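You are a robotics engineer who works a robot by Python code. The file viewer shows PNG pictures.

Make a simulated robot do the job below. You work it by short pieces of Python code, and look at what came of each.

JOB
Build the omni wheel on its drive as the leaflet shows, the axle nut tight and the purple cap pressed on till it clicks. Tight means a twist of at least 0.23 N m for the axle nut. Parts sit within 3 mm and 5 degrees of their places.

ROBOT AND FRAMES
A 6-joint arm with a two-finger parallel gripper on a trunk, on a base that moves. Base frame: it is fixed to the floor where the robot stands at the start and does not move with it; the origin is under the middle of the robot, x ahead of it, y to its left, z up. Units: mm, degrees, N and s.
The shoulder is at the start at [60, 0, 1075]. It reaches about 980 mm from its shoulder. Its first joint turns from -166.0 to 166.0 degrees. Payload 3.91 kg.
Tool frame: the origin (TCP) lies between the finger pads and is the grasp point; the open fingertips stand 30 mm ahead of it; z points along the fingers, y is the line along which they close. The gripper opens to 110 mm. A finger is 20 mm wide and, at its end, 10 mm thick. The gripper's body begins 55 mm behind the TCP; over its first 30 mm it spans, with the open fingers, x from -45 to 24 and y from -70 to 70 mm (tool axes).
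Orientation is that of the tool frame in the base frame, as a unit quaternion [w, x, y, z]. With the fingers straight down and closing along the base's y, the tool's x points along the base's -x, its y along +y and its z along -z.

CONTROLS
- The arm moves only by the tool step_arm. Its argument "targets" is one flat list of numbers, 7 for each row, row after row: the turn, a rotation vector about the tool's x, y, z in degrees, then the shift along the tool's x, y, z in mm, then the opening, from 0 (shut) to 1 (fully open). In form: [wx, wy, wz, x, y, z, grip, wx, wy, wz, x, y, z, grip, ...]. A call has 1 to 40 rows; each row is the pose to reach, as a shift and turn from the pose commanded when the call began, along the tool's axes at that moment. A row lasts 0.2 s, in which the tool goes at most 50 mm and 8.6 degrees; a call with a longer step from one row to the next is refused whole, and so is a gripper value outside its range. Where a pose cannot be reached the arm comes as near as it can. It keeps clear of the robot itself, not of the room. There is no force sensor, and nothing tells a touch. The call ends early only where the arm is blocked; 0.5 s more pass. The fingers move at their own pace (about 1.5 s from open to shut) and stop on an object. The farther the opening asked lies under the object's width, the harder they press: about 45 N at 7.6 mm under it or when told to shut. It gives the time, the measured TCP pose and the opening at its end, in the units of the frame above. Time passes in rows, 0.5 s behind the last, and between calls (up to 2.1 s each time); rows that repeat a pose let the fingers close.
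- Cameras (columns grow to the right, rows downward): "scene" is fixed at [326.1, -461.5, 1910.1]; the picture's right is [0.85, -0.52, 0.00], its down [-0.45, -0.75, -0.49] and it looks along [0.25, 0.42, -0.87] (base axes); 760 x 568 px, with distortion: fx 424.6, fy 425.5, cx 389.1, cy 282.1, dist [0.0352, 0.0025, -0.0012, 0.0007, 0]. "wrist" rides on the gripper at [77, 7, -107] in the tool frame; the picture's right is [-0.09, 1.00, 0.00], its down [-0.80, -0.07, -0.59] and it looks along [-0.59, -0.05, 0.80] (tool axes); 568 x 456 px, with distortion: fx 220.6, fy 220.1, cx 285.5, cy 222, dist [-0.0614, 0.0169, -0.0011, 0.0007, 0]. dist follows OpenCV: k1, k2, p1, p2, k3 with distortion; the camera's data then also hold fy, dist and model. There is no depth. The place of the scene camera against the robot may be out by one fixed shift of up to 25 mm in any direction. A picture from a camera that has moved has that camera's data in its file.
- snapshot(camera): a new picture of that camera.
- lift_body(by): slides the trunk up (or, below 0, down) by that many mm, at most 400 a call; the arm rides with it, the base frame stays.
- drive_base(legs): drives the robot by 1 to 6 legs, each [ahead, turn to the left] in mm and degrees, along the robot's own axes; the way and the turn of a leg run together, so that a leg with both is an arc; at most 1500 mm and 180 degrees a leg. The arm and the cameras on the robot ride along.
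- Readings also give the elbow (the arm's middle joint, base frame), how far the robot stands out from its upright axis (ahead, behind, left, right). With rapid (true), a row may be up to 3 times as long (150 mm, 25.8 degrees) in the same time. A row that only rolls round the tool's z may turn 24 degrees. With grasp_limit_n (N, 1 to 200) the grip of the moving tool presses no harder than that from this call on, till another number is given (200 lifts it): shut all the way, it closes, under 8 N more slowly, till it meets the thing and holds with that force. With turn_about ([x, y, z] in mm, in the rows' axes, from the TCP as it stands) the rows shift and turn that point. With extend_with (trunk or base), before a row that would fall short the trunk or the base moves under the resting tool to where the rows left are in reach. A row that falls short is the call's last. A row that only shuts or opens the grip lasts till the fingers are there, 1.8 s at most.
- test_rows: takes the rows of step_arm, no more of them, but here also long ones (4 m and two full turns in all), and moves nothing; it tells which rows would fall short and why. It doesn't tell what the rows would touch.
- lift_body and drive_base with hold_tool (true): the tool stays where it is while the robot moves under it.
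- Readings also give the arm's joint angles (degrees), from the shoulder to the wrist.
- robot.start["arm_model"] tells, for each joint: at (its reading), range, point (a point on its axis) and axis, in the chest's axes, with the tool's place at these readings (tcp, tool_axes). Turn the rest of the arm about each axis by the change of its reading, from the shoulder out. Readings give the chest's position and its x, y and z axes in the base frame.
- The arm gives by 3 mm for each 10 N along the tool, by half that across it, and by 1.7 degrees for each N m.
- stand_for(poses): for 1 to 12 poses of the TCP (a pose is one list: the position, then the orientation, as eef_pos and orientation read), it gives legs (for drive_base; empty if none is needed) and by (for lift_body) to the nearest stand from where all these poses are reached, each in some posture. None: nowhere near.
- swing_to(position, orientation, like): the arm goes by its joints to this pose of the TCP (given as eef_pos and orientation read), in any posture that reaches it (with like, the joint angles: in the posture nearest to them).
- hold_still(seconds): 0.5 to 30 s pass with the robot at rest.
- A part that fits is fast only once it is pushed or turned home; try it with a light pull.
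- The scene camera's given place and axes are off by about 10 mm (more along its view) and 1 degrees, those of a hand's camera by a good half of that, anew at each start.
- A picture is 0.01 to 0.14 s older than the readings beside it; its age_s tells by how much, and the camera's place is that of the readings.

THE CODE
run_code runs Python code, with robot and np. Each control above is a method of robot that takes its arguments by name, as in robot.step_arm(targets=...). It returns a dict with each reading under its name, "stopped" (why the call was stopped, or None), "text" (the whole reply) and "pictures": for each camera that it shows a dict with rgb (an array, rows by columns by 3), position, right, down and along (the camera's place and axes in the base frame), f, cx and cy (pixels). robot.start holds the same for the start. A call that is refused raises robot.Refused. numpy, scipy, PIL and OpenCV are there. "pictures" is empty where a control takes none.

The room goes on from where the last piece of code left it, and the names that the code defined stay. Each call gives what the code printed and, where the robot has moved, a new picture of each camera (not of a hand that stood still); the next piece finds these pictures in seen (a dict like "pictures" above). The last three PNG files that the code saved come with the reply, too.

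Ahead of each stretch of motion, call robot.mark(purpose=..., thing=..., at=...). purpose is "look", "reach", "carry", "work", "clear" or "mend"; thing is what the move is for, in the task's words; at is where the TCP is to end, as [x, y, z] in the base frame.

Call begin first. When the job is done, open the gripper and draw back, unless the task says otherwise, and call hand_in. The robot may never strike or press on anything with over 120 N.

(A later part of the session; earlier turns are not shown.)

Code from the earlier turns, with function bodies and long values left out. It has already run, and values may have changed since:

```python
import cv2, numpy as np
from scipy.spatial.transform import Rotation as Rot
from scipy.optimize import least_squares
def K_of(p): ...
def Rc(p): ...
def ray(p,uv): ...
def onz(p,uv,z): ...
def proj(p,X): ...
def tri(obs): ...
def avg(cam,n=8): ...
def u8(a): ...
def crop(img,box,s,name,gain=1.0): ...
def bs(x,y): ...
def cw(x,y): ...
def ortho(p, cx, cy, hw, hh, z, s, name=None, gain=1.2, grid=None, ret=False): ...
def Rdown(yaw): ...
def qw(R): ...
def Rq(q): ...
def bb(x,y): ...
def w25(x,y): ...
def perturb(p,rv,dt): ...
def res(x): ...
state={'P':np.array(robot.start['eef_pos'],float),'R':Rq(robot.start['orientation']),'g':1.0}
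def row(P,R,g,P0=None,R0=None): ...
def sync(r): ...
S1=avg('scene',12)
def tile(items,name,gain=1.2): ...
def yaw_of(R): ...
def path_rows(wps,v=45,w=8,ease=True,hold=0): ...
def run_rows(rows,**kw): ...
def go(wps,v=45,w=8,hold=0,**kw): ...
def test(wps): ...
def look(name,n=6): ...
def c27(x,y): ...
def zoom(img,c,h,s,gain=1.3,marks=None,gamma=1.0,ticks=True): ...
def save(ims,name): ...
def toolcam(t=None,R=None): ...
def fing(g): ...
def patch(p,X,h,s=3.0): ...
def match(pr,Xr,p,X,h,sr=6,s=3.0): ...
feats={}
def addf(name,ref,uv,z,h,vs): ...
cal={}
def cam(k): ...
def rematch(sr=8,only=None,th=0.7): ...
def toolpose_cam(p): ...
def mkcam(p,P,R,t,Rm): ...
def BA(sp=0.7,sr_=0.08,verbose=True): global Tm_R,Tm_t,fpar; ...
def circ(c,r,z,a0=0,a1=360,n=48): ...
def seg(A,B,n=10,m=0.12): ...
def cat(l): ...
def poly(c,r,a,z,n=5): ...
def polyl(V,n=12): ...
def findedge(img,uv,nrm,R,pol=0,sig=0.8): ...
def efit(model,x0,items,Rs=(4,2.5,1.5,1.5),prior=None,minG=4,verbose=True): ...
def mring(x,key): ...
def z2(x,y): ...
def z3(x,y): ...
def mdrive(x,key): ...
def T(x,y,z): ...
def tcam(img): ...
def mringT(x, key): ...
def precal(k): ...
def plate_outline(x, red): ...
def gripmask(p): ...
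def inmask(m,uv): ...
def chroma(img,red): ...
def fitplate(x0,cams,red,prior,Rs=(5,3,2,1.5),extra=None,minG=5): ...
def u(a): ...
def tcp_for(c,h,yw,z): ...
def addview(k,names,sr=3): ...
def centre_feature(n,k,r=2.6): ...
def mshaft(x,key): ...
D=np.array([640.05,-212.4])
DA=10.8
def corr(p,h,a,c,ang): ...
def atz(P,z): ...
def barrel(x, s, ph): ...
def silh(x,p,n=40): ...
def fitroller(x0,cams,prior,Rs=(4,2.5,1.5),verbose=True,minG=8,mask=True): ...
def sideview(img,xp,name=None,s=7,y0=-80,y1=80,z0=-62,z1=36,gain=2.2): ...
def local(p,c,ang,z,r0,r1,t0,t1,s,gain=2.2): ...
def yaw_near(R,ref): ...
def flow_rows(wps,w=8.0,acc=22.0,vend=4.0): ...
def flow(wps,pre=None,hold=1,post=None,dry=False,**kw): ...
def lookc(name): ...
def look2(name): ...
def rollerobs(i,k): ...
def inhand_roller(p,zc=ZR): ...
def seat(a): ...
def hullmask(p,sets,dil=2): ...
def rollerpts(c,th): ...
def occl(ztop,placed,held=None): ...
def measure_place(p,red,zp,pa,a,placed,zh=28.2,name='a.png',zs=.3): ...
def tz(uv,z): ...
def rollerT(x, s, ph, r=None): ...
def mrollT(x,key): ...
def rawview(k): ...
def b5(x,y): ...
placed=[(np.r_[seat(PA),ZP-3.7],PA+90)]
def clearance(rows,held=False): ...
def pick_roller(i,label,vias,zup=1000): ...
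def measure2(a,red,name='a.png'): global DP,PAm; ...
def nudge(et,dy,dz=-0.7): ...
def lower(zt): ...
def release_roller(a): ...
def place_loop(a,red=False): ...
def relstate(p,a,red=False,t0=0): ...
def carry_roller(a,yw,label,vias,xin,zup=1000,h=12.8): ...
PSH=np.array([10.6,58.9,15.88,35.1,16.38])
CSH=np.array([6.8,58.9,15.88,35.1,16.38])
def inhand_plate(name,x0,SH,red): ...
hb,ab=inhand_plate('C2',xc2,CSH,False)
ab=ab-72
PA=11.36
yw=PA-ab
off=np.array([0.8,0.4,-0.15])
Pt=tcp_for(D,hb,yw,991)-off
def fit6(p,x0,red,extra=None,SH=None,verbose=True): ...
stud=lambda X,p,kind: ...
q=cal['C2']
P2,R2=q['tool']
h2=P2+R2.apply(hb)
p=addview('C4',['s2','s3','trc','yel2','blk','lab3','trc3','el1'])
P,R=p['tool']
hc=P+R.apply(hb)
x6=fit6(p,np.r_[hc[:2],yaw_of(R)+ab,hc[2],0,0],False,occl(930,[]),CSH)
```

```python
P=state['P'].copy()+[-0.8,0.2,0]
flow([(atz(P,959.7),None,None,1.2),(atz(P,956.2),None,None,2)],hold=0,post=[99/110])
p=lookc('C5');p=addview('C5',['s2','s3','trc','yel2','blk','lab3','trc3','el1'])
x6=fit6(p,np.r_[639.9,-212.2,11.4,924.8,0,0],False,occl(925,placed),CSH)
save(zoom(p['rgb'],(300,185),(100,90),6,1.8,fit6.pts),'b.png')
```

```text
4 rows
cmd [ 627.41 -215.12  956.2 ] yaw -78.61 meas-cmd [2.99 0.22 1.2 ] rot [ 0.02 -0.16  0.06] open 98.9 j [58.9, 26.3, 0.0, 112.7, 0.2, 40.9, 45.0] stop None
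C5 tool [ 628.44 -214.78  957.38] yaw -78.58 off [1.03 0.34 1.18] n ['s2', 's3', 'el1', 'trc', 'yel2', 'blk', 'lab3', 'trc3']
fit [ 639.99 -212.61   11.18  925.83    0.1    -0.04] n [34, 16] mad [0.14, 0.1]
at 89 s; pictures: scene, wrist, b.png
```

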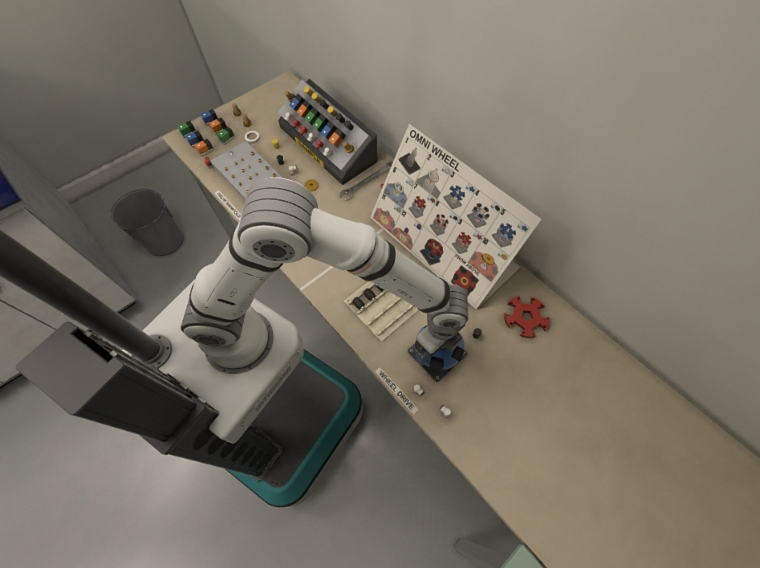

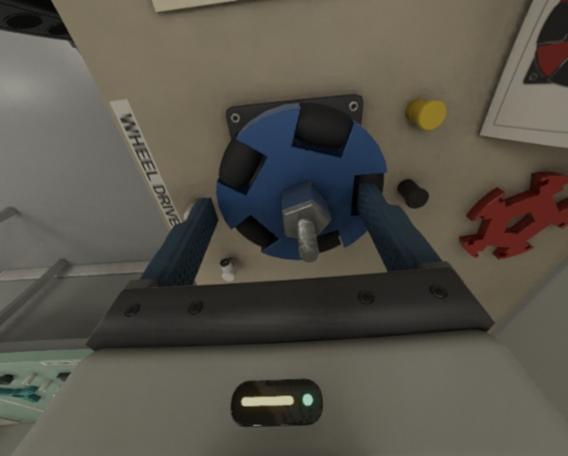

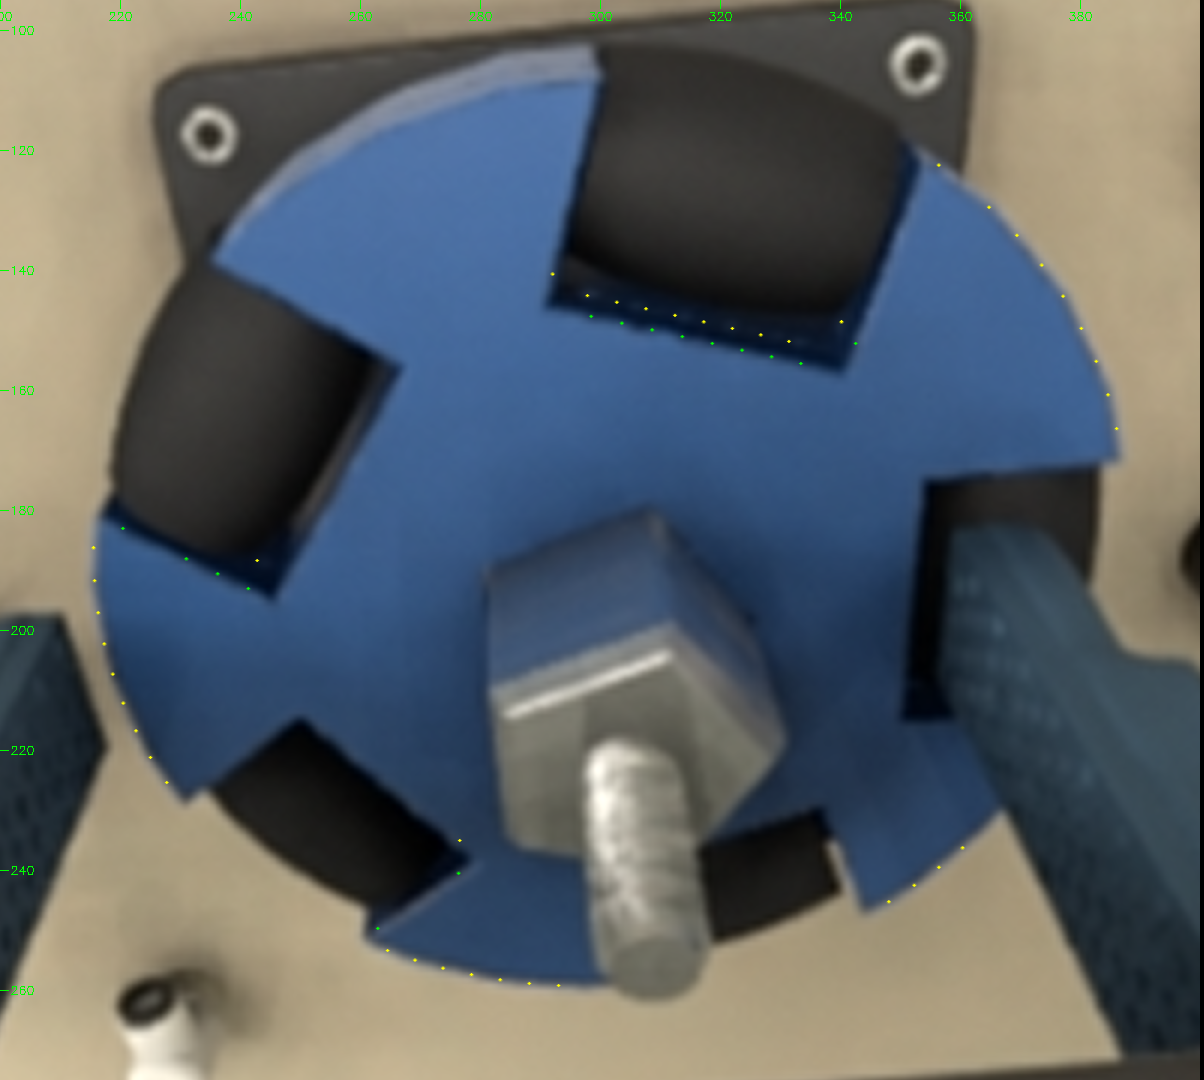

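```python
Sm=dict(S1)
wp=[(feats['s1']['X'],bs(749,750)),(feats['s2']['X'],bs(644,641)),(feats['s3']['X'],bs(750,549)),(feats['s4']['X'],bs(854,653)),(T(591.8,-408.6,868),bs(871,967)),(T(725.5,-367.5,866.3),bs(1008,794)),(T(534.5,114.2,869.8),bs(362,333)),(feats['mscr']['X'],bb(618,780)),(feats['line']['X'],bs(204,397)),(T(798.8,-166.7,860),bs(906,476))]
xr2=efit(mring,[*onz(cal['W0'],w25(1268,454),868)[:2],868,24.6,16.3],[(0,cal['W0'],cal['W0']['rgb'])],prior=[10,10,.1,.2,.2],Rs=(2.5,1.5))
wp.append((T(xr2[0],xr2[1],868),bb(372,278)))
o=least_squares(lambda x: np.concatenate([proj(perturb(S1,x[:3],x[3:]),X)-uv for X,uv in wp]+[x[:3]/3,x[3:]/60]),np.zeros(6),loss='soft_l1')
print(o.x,o.fun);SC=perturb(S1,o.x[:3],o.x[3:])
save([ortho(SC,540,700,170,170,866,2.2,grid=50),ortho(cal['W1'],540,700,170,170,866,2.2,grid=50)],'a.png')
save([ortho(cal['W0'],540,700,170,170,866,2.2,grid=50)],'b.png')
def tri2(a,b): return tri([(SC,a),(cal['W1'],b)])
print('box corner?',onz(SC,bb(530,135),930),onz(SC,bb(540,215),860))
print(test([((627,-215,1025),-78),((600,200,1030),-20),((530,650,1000),40),((527,744,960),60),((527,744,890),60)]))
```

```text
fit [525.96 730.3  868.    24.65  15.95] n [96] mad [0.09]
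[-1.1   0.27  0.47 22.13  9.6  -7.64] [ 0.17  0.06  0.12 -0.13 -0.23 -0.03  0.27 -0.16 -0.24  0.28  0.03 -1.05  0.01  0.16  0.08 -0.19 -0.35  0.16  0.07  0.81  0.09 -0.01 -0.37  0.09  0.16  0.37
  0.16 -0.13]
box corner? [630.14 716.43 930.  ] [628.64 738.13 860.  ]
every row is in reach
at 89 s; pictures: scene, wrist, a.png, b.png
```

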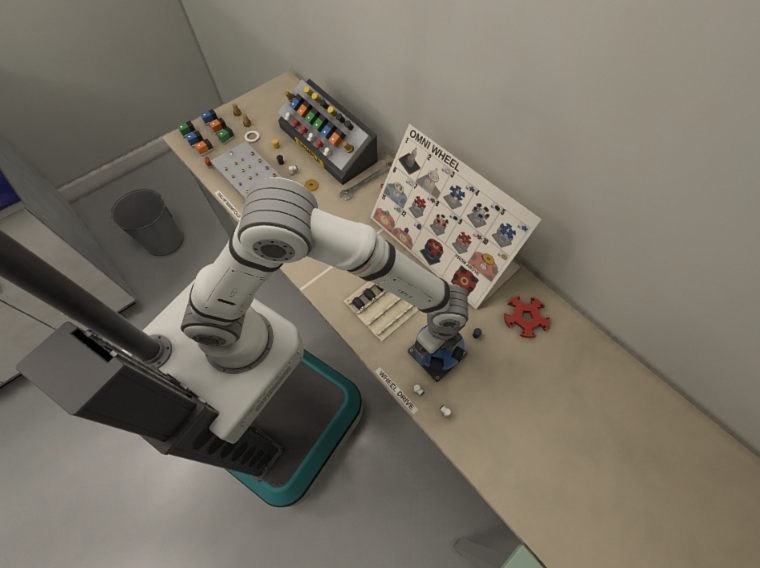

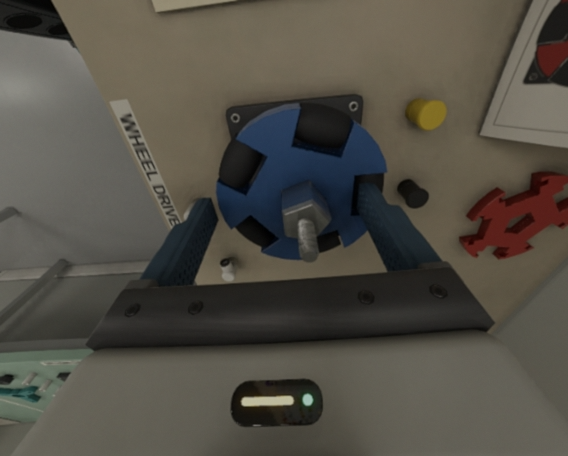

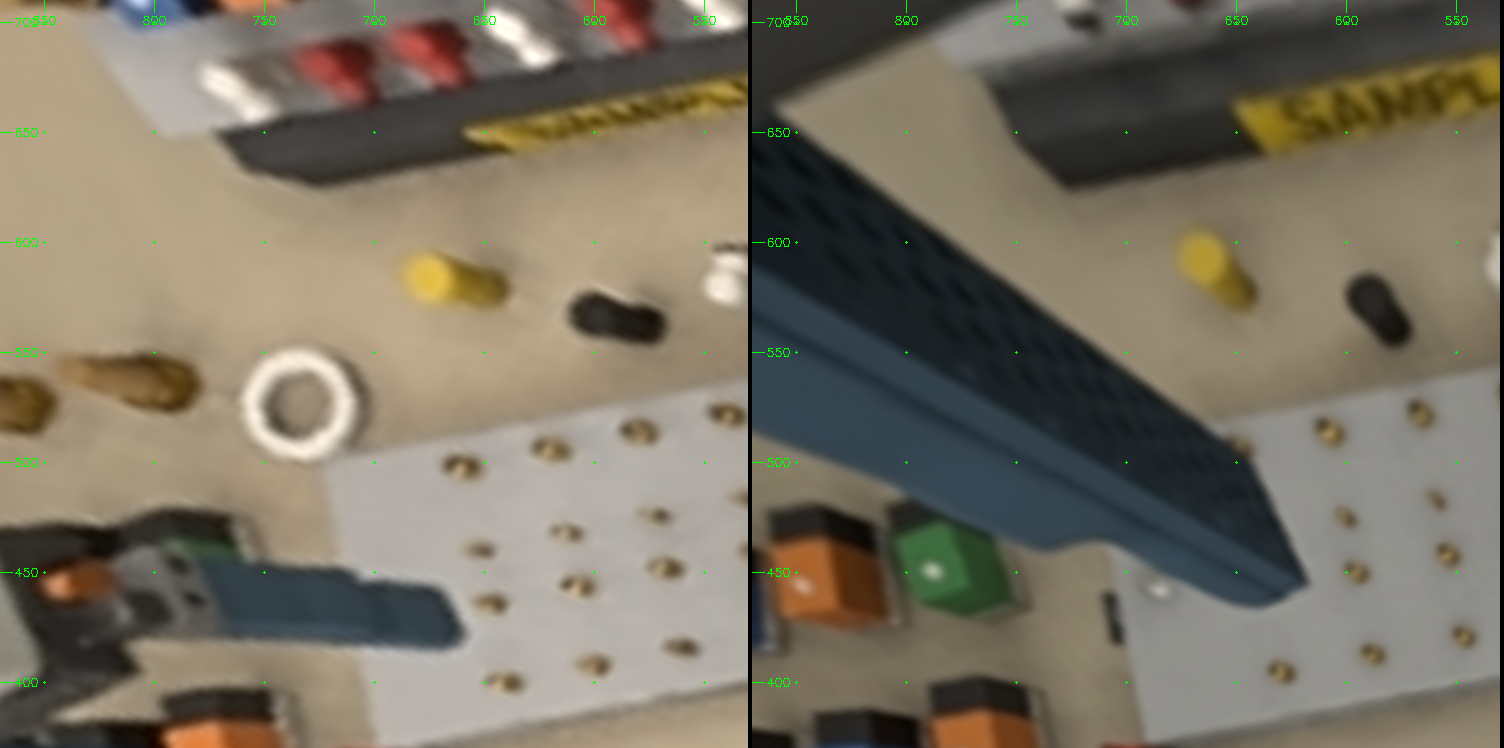

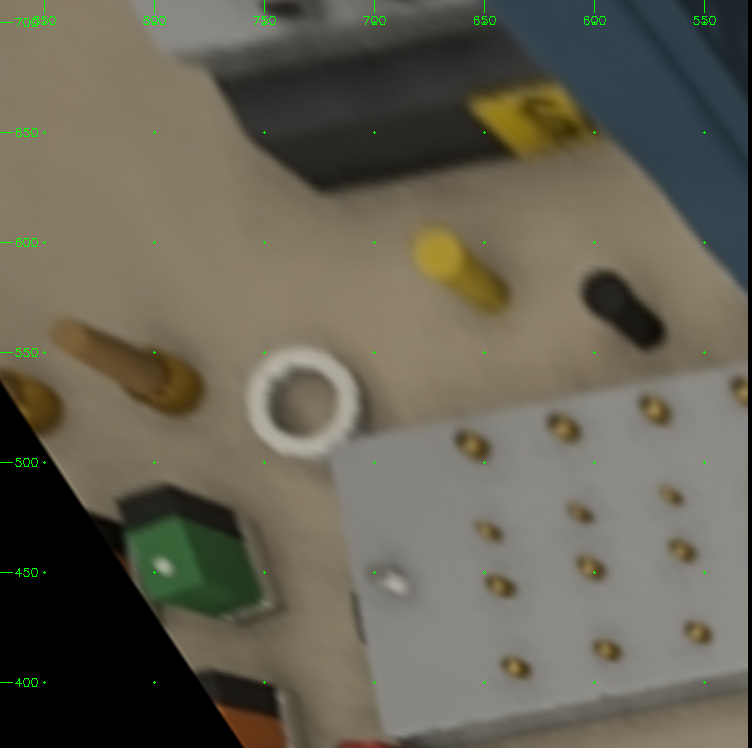

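```python
ZC=925.5
off=np.array([1.0,0.4,-0.1])
robot.mark(purpose='reach',thing='second white spacer ring',at=[526,730,891.5])
P=state['P'].copy()
wps=[(atz(P,1026),None,0.92,30,14),(T(600,-100,1028),-62,0.85,48,40),(T(535,640,1000),62,0.6,48,50),(T(526,730,965)-off,75,0.58,40,18),(T(526,730,932)-off,75,0.58,20)]
print(clearance(flow(wps,dry=True)))
flow(wps,hold=1)
p=look2('G1')
xr2=efit(mring,[526,730.3,868,24.6,16.3],[(0,p,p['rgb'])],prior=[10,10,.1,.2,.2],Rs=(6,3,1.5));print(p['tool'][0]-state['P'])
save([zoom(p['rgb'],(285,180),(110,90),4,1.6,[(proj(p,mring(xr2,0)[0]),(255,0,0))]),ortho(p,526,730,90,90,868,4,grid=25)],'b.png')
```

```text
20.803313172218687
26 rows
cmd [525.  729.6 932.1] yaw 75.00 meas-cmd [0.8 1.2 1. ] rot [ 0.14 -0.18 -0.11] open 64.1 j [-40.9, 64.6, 0.0, 42.8, -0.1, 72.4, -8.6] stop None
fit [527.93 733.77 868.    24.63  16.31] n [96] mad [0.13]
[0.84 1.85 0.53]
at 94 s; pictures: scene, wrist, b.png
```

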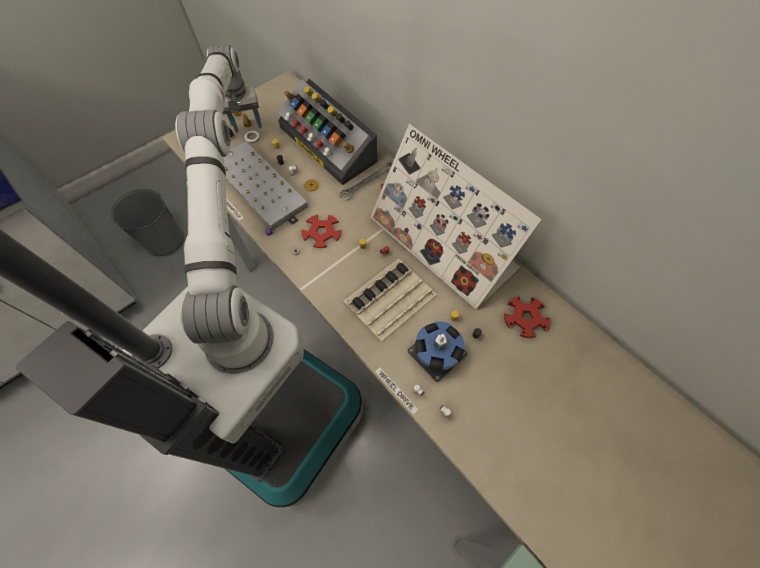

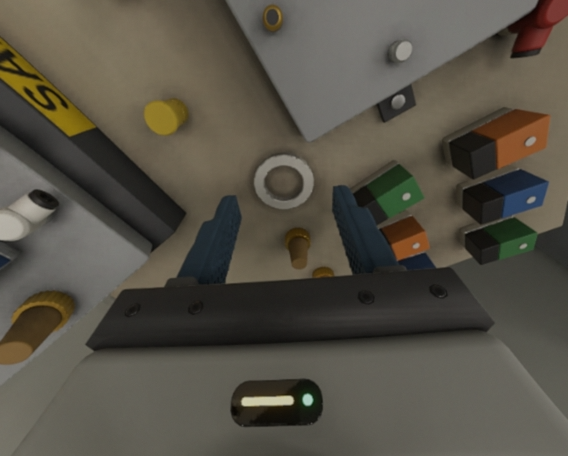

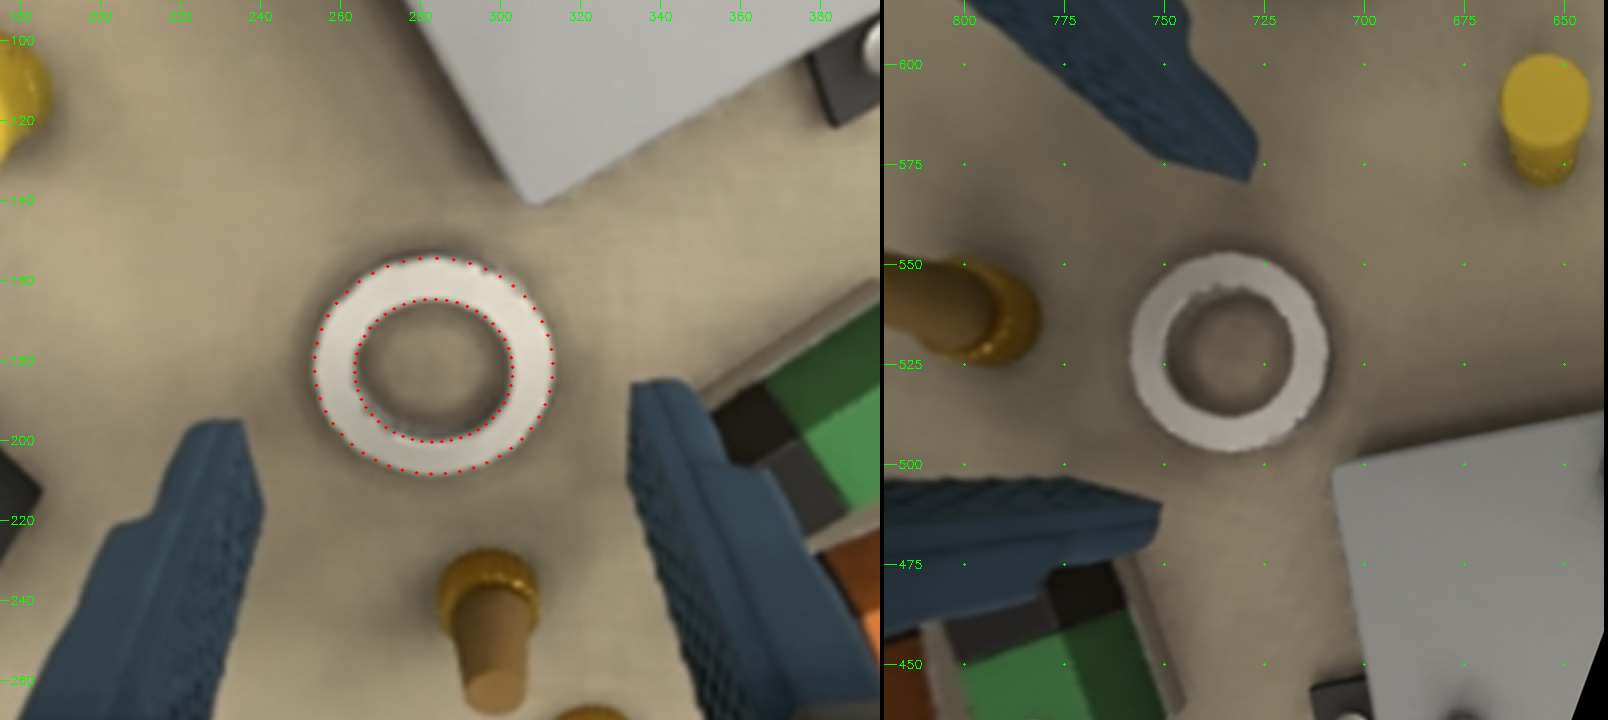

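```python
off=p['tool'][0]-state['P'];off[2]=0.1
Pg=T(xr2[0],xr2[1],891.8)-off
flow([(atz(Pg,915),78,0.56,15,5),(Pg,78,0.56,10)],hold=0,post=[0.0],grasp_limit_n=30)
p=look2('G2');pt=tcam(p['rgb']);tc=toolcam()
xt=efit(mringT,[0,0,23.7,24.6,16.3,6.2],[(0,pt,pt['rgb'])],prior=[10,10,.4,.1,.1,3],Rs=(3,2,1.5))
if 47<state['r']['opening']<51:
    hr=np.array([xt[0],xt[1],xt[2]]);yw=-20;off=np.array([0.9,0.6,0])
    Pt=tcp_for(D,hr,yw,990)-off
    robot.mark(purpose='carry',thing='second white spacer ring onto the shaft',at=[640,-212.4,957])
    flow([(atz(Pg,985),None,None,30,30),(T(545,560,1010),62,None,48,50),(T(625,-140,1028),-12,None,48,30),(atz(Pt,1026),yw,None,35,6),(Pt,yw,None,15)],hold=1)
    p=lookc('G3')
    save(zoom(p['rgb'],(284,180),(284,180),2.7,1.4,[(proj(p,np.array([f['X'] for f in feats.values()])),(255,0,0),2)]),'a.png')
```

```text
5 rows
cmd [527.08 731.92 891.7 ] yaw 78.00 meas-cmd [1.82 0.78 0.9 ] rot [-0.02 -0.16 -0.09] open 48.5 j [-40.7, 67.9, 0.0, 42.4, -0.1, 69.6, -11.7] stop None
fit [-0.32  0.17 23.69 24.65 16.23  6.04] n [109] mad [0.19]
28 rows
cmd [ 638.79 -213.05  990.  ] yaw -20.00 meas-cmd [ 0.61 -0.25 -0.1 ] rot [0.13 0.09 0.19] open 48.5 j [58.0, 24.1, 0.0, 109.6, 0.1, 46.4, -12.8] stop None
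at 102 s; pictures: scene, wrist, a.png
```

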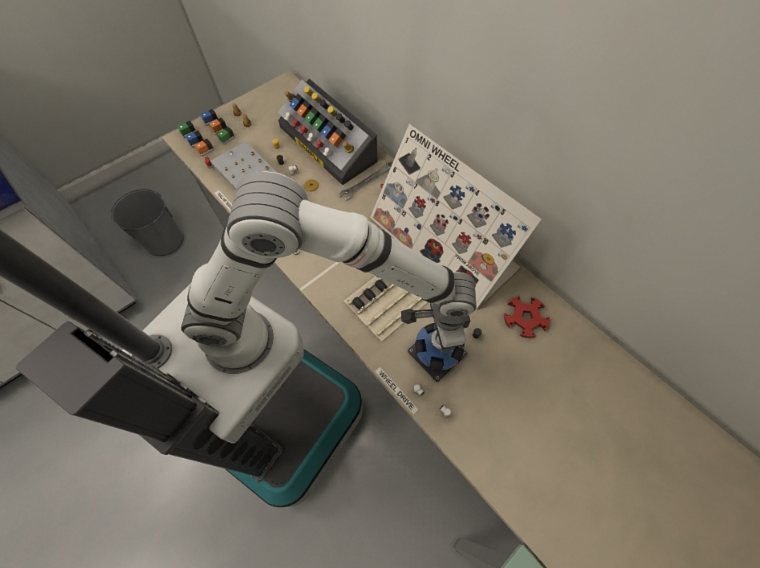

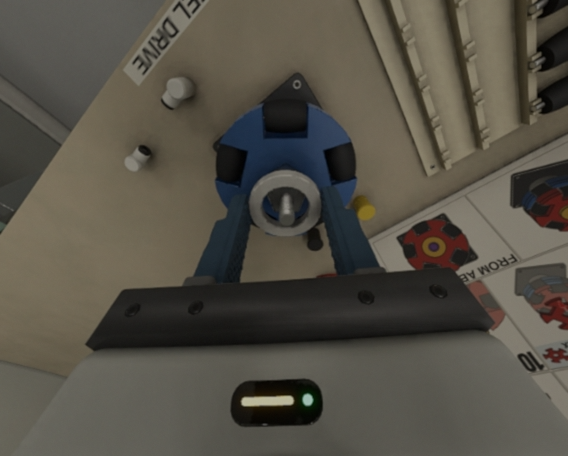

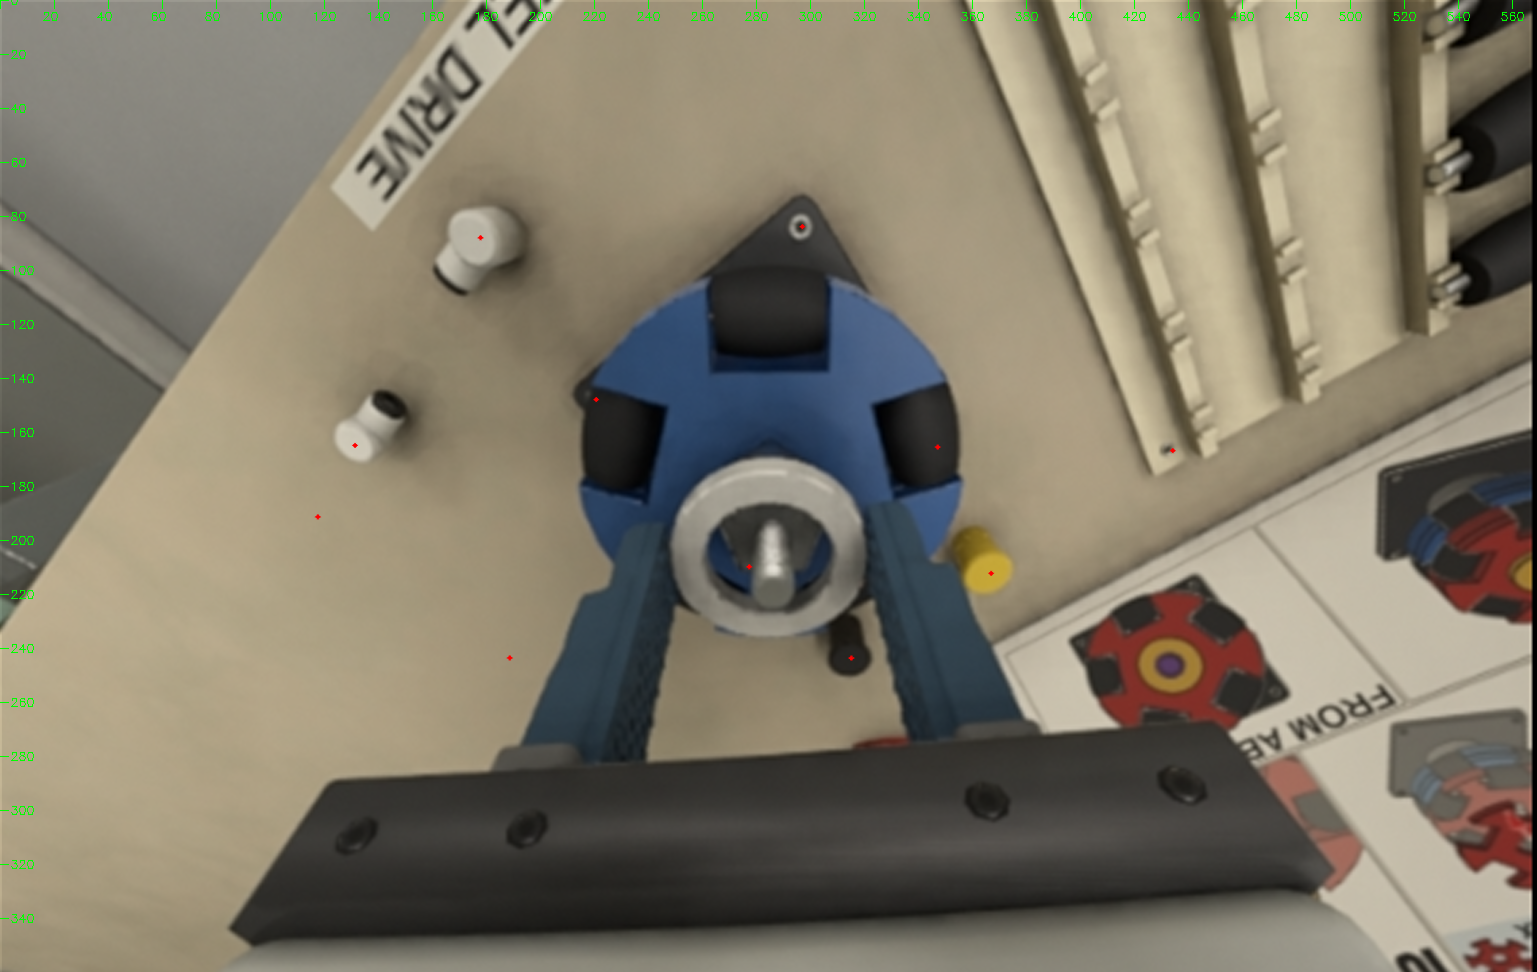

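```python
p=addview('G3',['s2','el1','el2','trs2','yel2','blk'])
P,R=p['tool'];print('ring',P+R.apply(hr))
xcv=fit6(p,np.r_[640,-212.5,11.2,925.5,0,0],False,lambda X,p_,k: inmask(hullmask(p_,[circ(P,26,P[2]-24)[0],circ(P,26,P[2]-32)[0]]),proj(p_,X)),CSH)
c0=onz(cal['C3'],np.array([497.5,207.]),870);print(c0)
best=None
save([ortho(cal[k],c0[0],c0[1],75,75,870,4,grid=25,gain=1.6) for k in ('C3','R1c')],'a.png')
Pn,Rn,dz=corr(p,hr,0,D-[0.3,0],None);print(Pn-state['P'])
flow([(atz(Pn,988),None,None,3),(atz(Pn,979),None,None,4),(atz(Pn,963),None,None,8),(atz(Pn,957.5),None,None,4)],hold=0)
p=look2('G4');print(p['tool'][0]-state['P'])
save(zoom(p['rgb'],(285,200),(90,80),5,1.6,[(proj(tc,circ(hr,16.3,hr[2])[0]),(0,255,0))]),'b.png')
```

```text
G3 tool [ 639.39 -212.99  990.41] yaw -19.76 off [0.6  0.06 0.41] n ['s2', 'el1', 'el2', 'trs2', 'yel2', 'blk']
ring [ 639.72 -212.88  966.72]
fit [ 640.19 -212.46   11.05  925.38    0.3     0.89] n [46, 17] mad [0.16, 0.13]
[ 898.56 -249.2   870.  ]
[0.03 0.48 0.  ]
7 rows
cmd [ 638.82 -212.58  957.5 ] yaw -20.00 meas-cmd [1.18 1.28 1.6 ] rot [0.13 0.09 0.19] open 48.5 j [57.8, 27.0, 0.0, 111.0, 0.0, 42.2, -12.7] stop None
[0.94 0.73 1.55]
at 104 s; pictures: scene, wrist, a.png, b.png
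```

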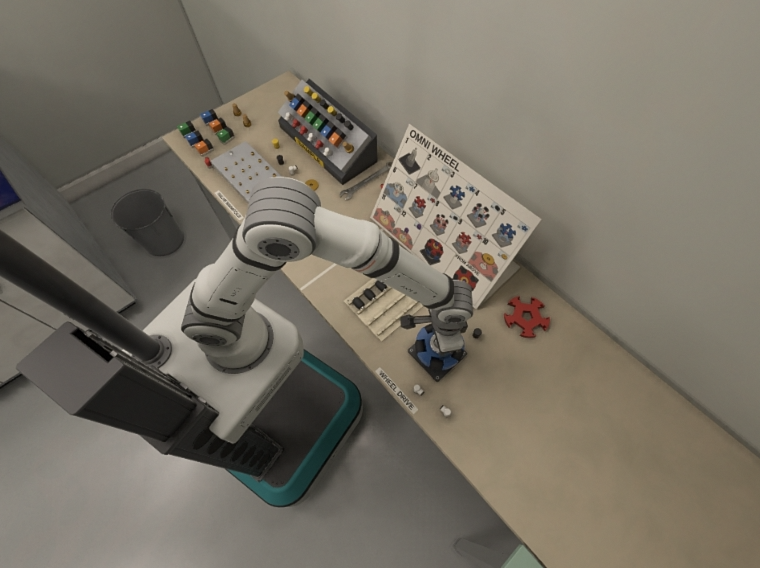

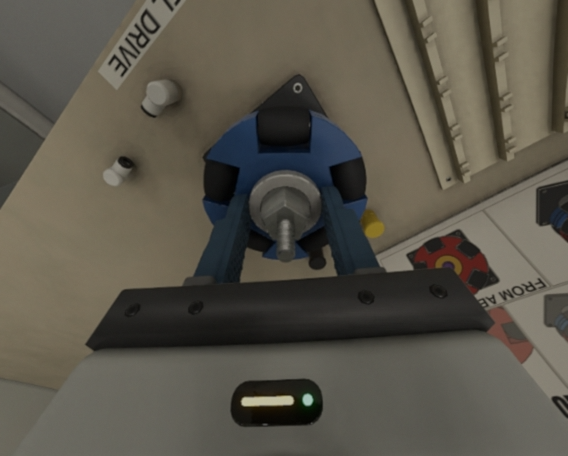

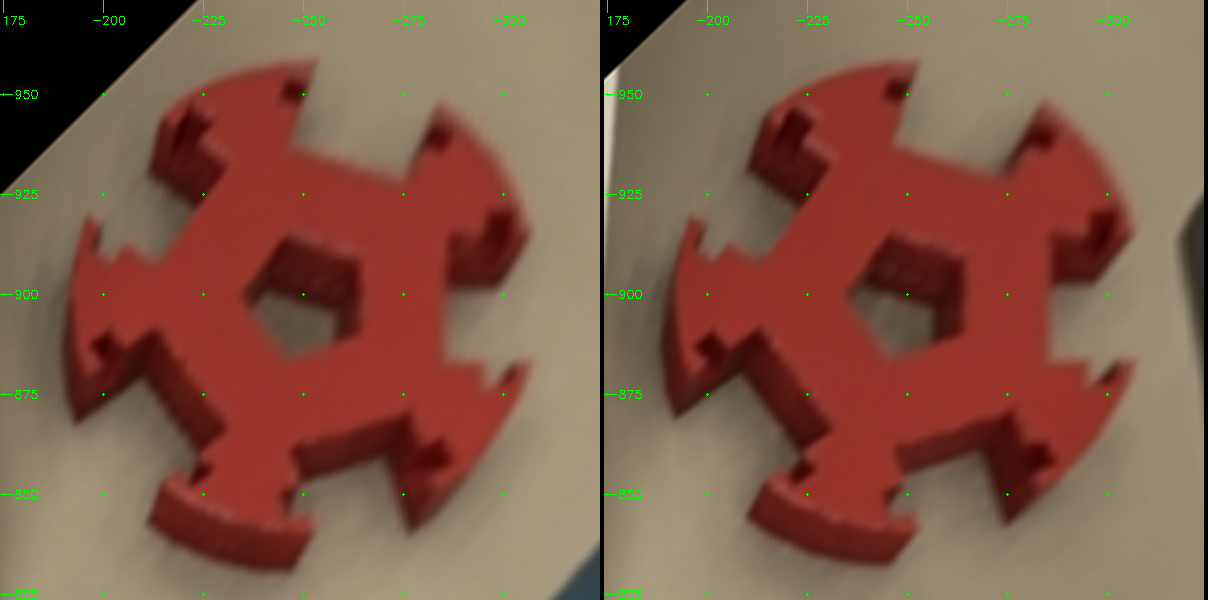

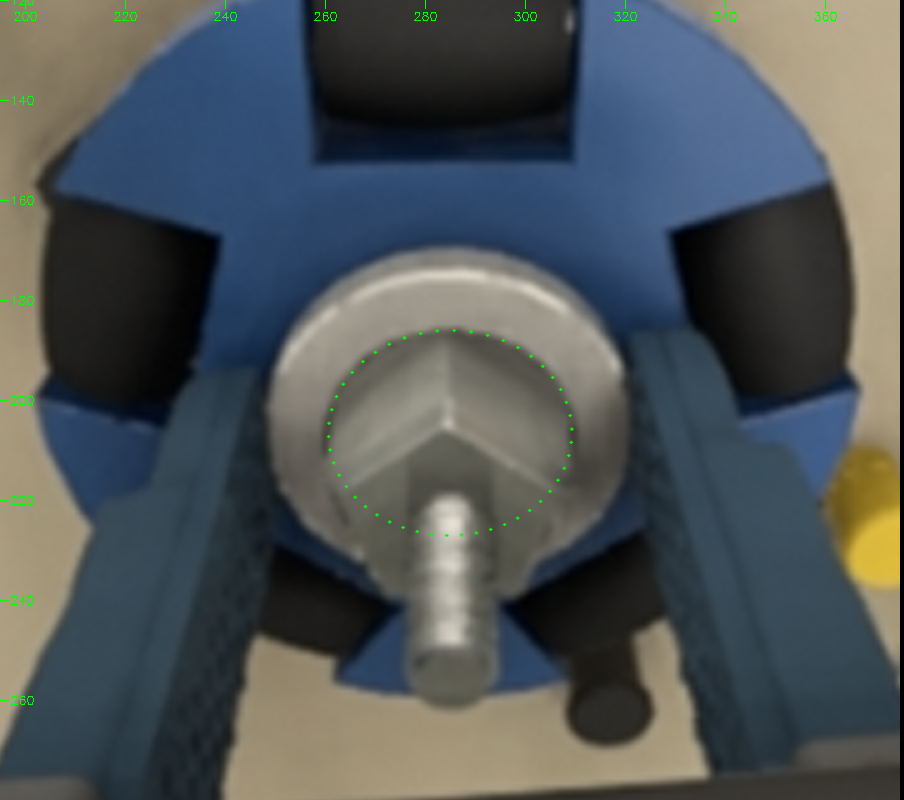

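```python
xrs=fitplate(np.r_[898.5,-249,-17,870,PSH],[cal[k] for k in ('C3','R1c','C4')],True,[10,10,10,.5,.1,.03,.03,.03,.03],Rs=(4,2.5,1.5))
off=np.array([0.9,0.6,0.1])
yr=xrs[2]+72-90;gr=xrs[:2]-u(yr+90)*11.9
robot.mark(purpose='reach',thing='red plate with roller seats',at=[float(gr[0]),float(gr[1]),892])
P=state['P'].copy()
wps=[(atz(P,1024),None,0.7,30,16),(T(770,-268,1010),-30,0.9,45,40),(T(*gr,955)-off,yr,0.95,40,15),(T(*gr,926)-off,yr,0.95,18)]
state['g'],g0=0.56,state['g'];print(clearance(flow(wps,dry=True)[4:]));state['g']=g0
flow(wps,pre=[0.56],hold=1)
p=look2('H1')
xr3=fitplate(np.r_[xrs[:4],PSH],[p],True,[20,20,20,.5,.1,.03,.03,.03,.03]);print(p['tool'][0]-state['P'])
save(zoom(p['rgb'],(285,185),(150,100),4.5,1.6,fitplate.pts(0)),'b.png')
```

```text
fit [ 900.92 -251.57  -18.17  868.4    10.86   58.95   16.05   35.1    16.62] n [117, 63, 109, 58, 102, 64] mad [0.12, 0.19, 0.15, 0.13, 0.1, 0.23]
87.76833381006583
13 rows
cmd [ 892.99 -261.78  925.9 ] yaw -36.17 meas-cmd [0.41 0.58 1.5 ] rot [ 0.11 -0.04  0.06] open 103.6 j [50.5, 63.8, 0.0, 45.4, 0.0, 70.8, 11.1] stop None
fit [ 898.51 -251.39  -18.18  870.14   10.64   58.9    15.89   35.1    16.38] n [81, 23] mad [0.12, 0.19]
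[-0.18  0.25  0.37]
at 107 s; pictures: scene, wrist, b.png
```

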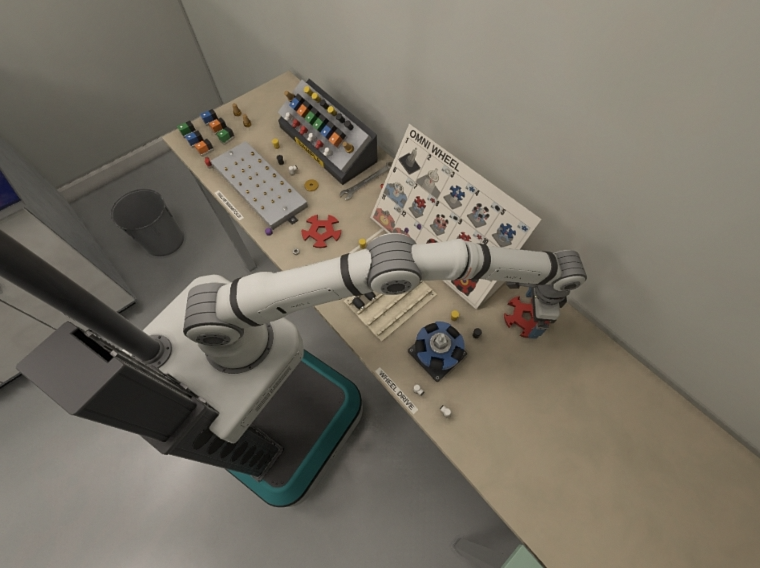

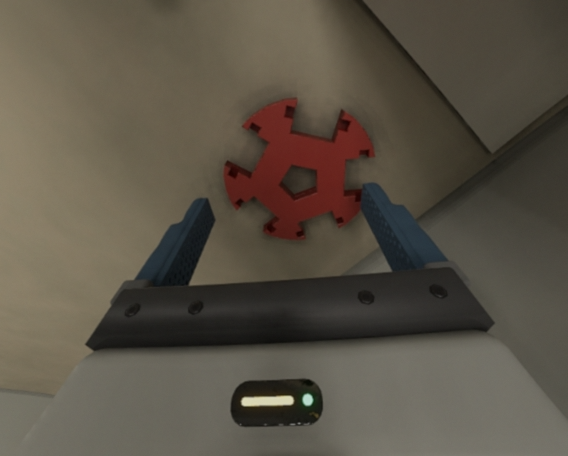

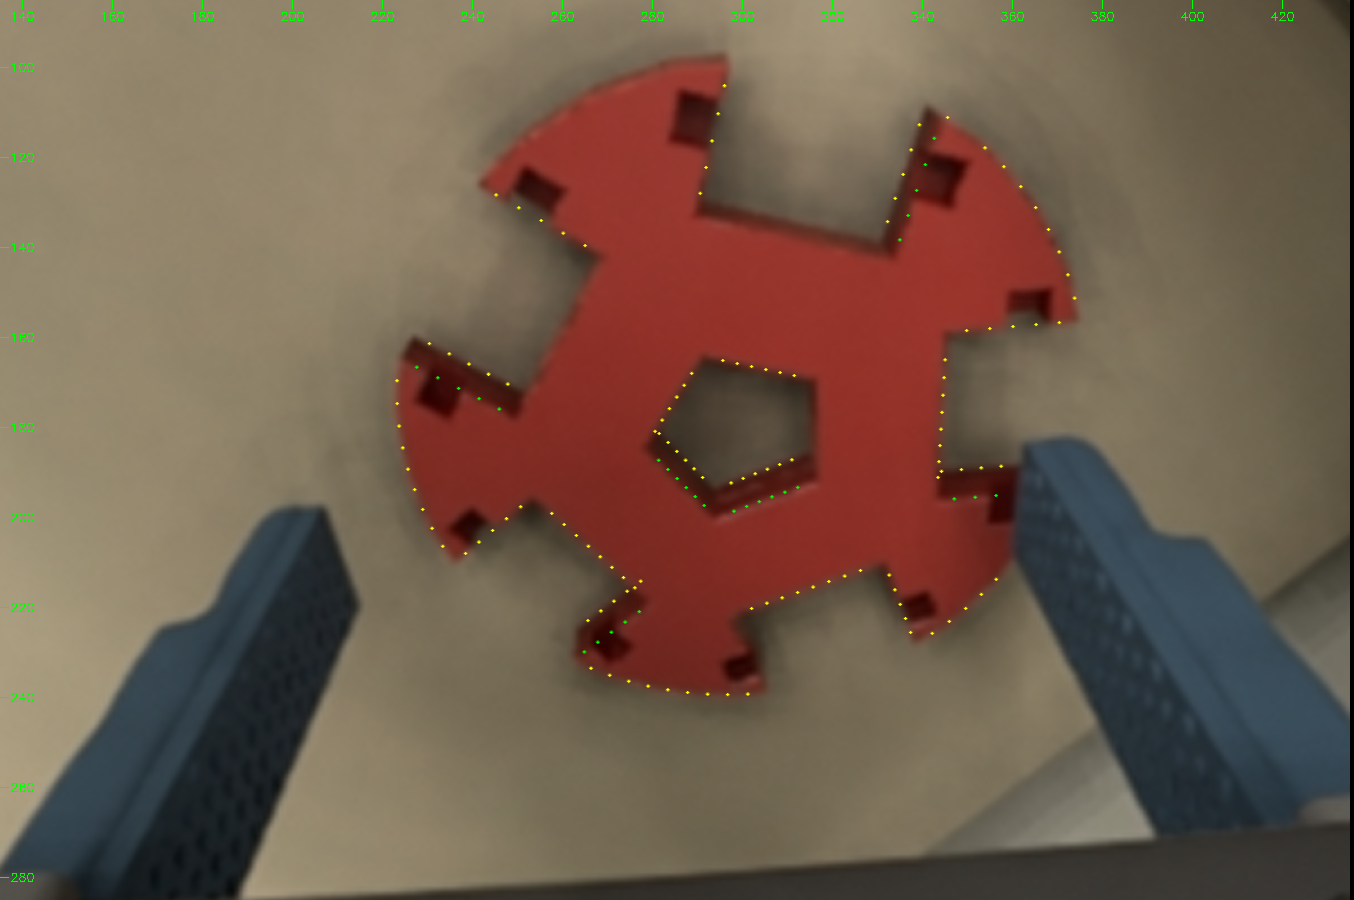

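```python
off=p['tool'][0]-state['P'];off[2]=0.3
gr=xr3[:2]-u(yr+90)*11.9;Pg=T(*gr,892.3)-off
flow([(Pg,yr,None,12)],hold=0,post=[0.0],grasp_limit_n=45)
hb,ab=inhand_plate('H2',xr3,PSH,True)
if 92<state['r']['opening']<95.5:
    ab=ab+72;RA=47.0;yw=RA-ab;off=np.array([0.6,0.5,0.2]);print(yw)
    Pt=tcp_for(D,hb,yw,991)-off
    robot.mark(purpose='carry',thing='red plate with roller seats onto the shaft',at=[float(Pt[0]),float(Pt[1]),968])
    P=state['P'].copy()
    flow([(atz(P,905),None,None,10),(atz(P,960),None,None,30,25),(T(740,-262,1026),yw+2,None,42,35),(atz(Pt,1026),yw,None,35,6),(Pt,yw,None,15)],hold=1)
    p=lookc('H3')
    save(zoom(p['rgb'],(284,180),(284,180),2.7,1.4,[(proj(p,np.array([f['X'] for f in feats.values()])),(255,0,0),2)]),'a.png')
```

```text
5 rows
cmd [ 891.67 -261.25  892.  ] yaw -36.17 meas-cmd [ 1.63  0.85 -0.6 ] rot [-0.11  0.04 -0.09] open 93.6 j [50.5, 65.8, 0.0, 46.8, 0.0, 67.4, 11.1] stop None
fit [ 899.34 -250.69  -18.36  869.93   10.67   58.9    15.89   35.09   16.37] n [64, 32] mad [0.16, 0.12]
in hand [ 0.22 12.03 21.64] 17.86651807715246
-42.86651807715246
14 rows
cmd [ 631.43 -221.86  990.8 ] yaw -42.87 meas-cmd [-0.53  0.76 -0.9 ] rot [-0.06  0.15  0.16] open 93.6 j [59.3, 23.9, 0.0, 110.0, -0.1, 46.1, 8.9] stop None
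at 113 s; pictures: scene, wrist, b.png, a.png
```

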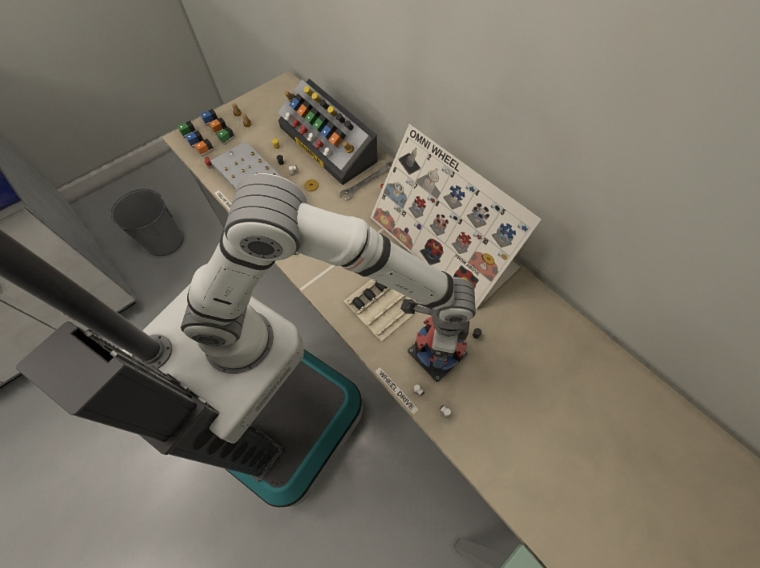

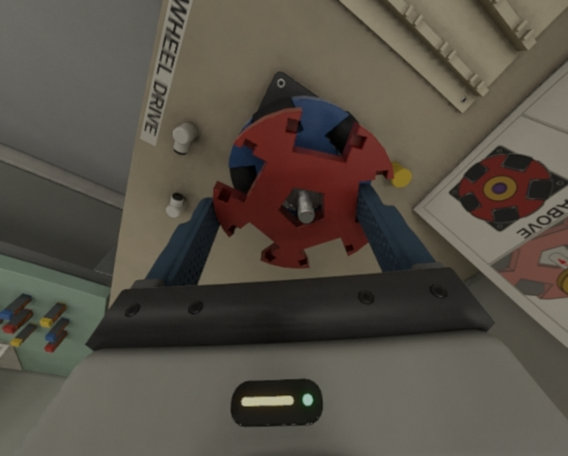

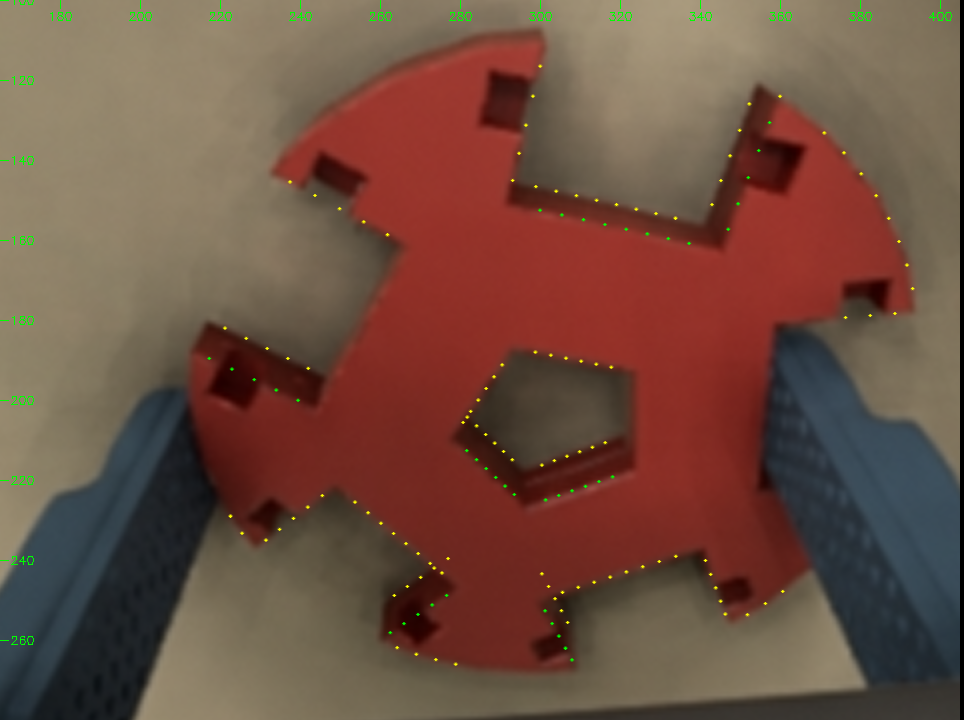

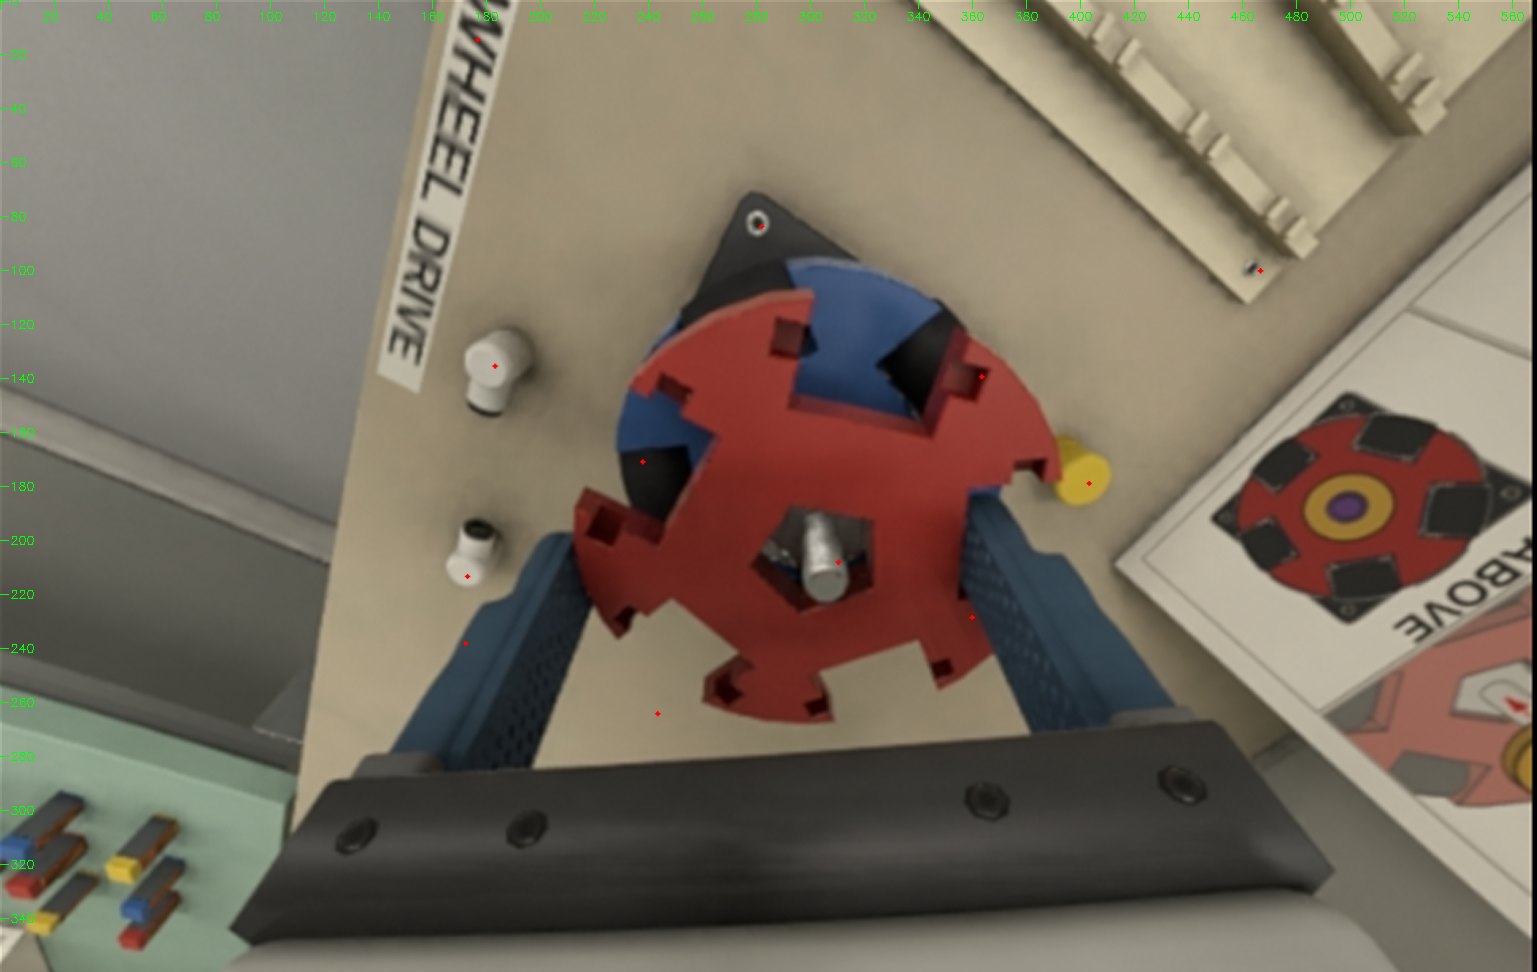

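```python
p=addview('H3',['s2','el1','el2','trs2','yel2','lab3'],4)
P,R=p['tool'];hc=P+R.apply(hb);print('hole as gripped',hc,yaw_of(R)+ab)
x6=fit6(p,np.r_[hc[:2],yaw_of(R)+ab,hc[2],0,0],True,stud,PSH)
xs_=efit(lambda x,key: circ(x,x[2],980.5,n=24),[640.1,-212.4,4.5],[(0,p,p['rgb'])],Rs=(2,1.2,1))
Pn,Rn,dz=corr(p,hb,ab,D-[0.3,0],RA);print(Pn-state['P'],yaw_of(Rn))
if np.linalg.norm(Pn-state['P'])<3 and np.abs(x6[4:]).max()<1:
    yw=yaw_of(Rn)
    flow([(atz(Pn,989),yw,None,2.5),(atz(Pn,980),yw,None,3),(atz(Pn,967),yw,None,5)],hold=0)
    p=look2('H4');print(p['tool'][0]-state['P'])
    P,R=p['tool'];hc=P+R.apply(hb);print('hole as gripped',hc,yaw_of(R)+ab)
    x6=fit6(p,np.r_[hc[:2],yaw_of(R)+ab,hc[2],0,0],True,occl(945,[]),PSH)
    save(zoom(p['rgb'],(300,185),(100,90),6,1.8,fit6.pts),'b.png')
```

```text
H3 tool [ 631.54 -222.07  990.22] yaw -42.7 off [ 0.11 -0.2  -0.58] n ['s2', 'el1', 'el2', 'trs2', 'yel2', 'lab3']
hole as gripped [ 639.5  -213.12  968.55] 47.16228541124162
fit [ 639.42 -213.11   47.38  968.63    0.2     0.12] n [89, 27] mad [0.15, 0.4]
fit [ 639.95 -211.86    4.47] n [22] mad [0.11]
[0.23 0.74 0.  ] -43.02880348839409
7 rows
cmd [ 631.66 -221.12  967.  ] yaw -43.03 meas-cmd [1.94 0.42 1.  ] rot [-0.11  0.04 -0.15] open 93.6 j [59.1, 25.9, 0.0, 111.1, -0.1, 43.0, 9.6] stop None
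[ 0.78 -0.04  0.97]
hole as gripped [ 640.45 -212.3   946.29] 46.68627407548512
fit [ 640.42 -212.26   46.77  946.54   -0.06    0.23] n [69, 20] mad [0.23, 0.17]
at 115 s; pictures: scene, wrist, b.png
```

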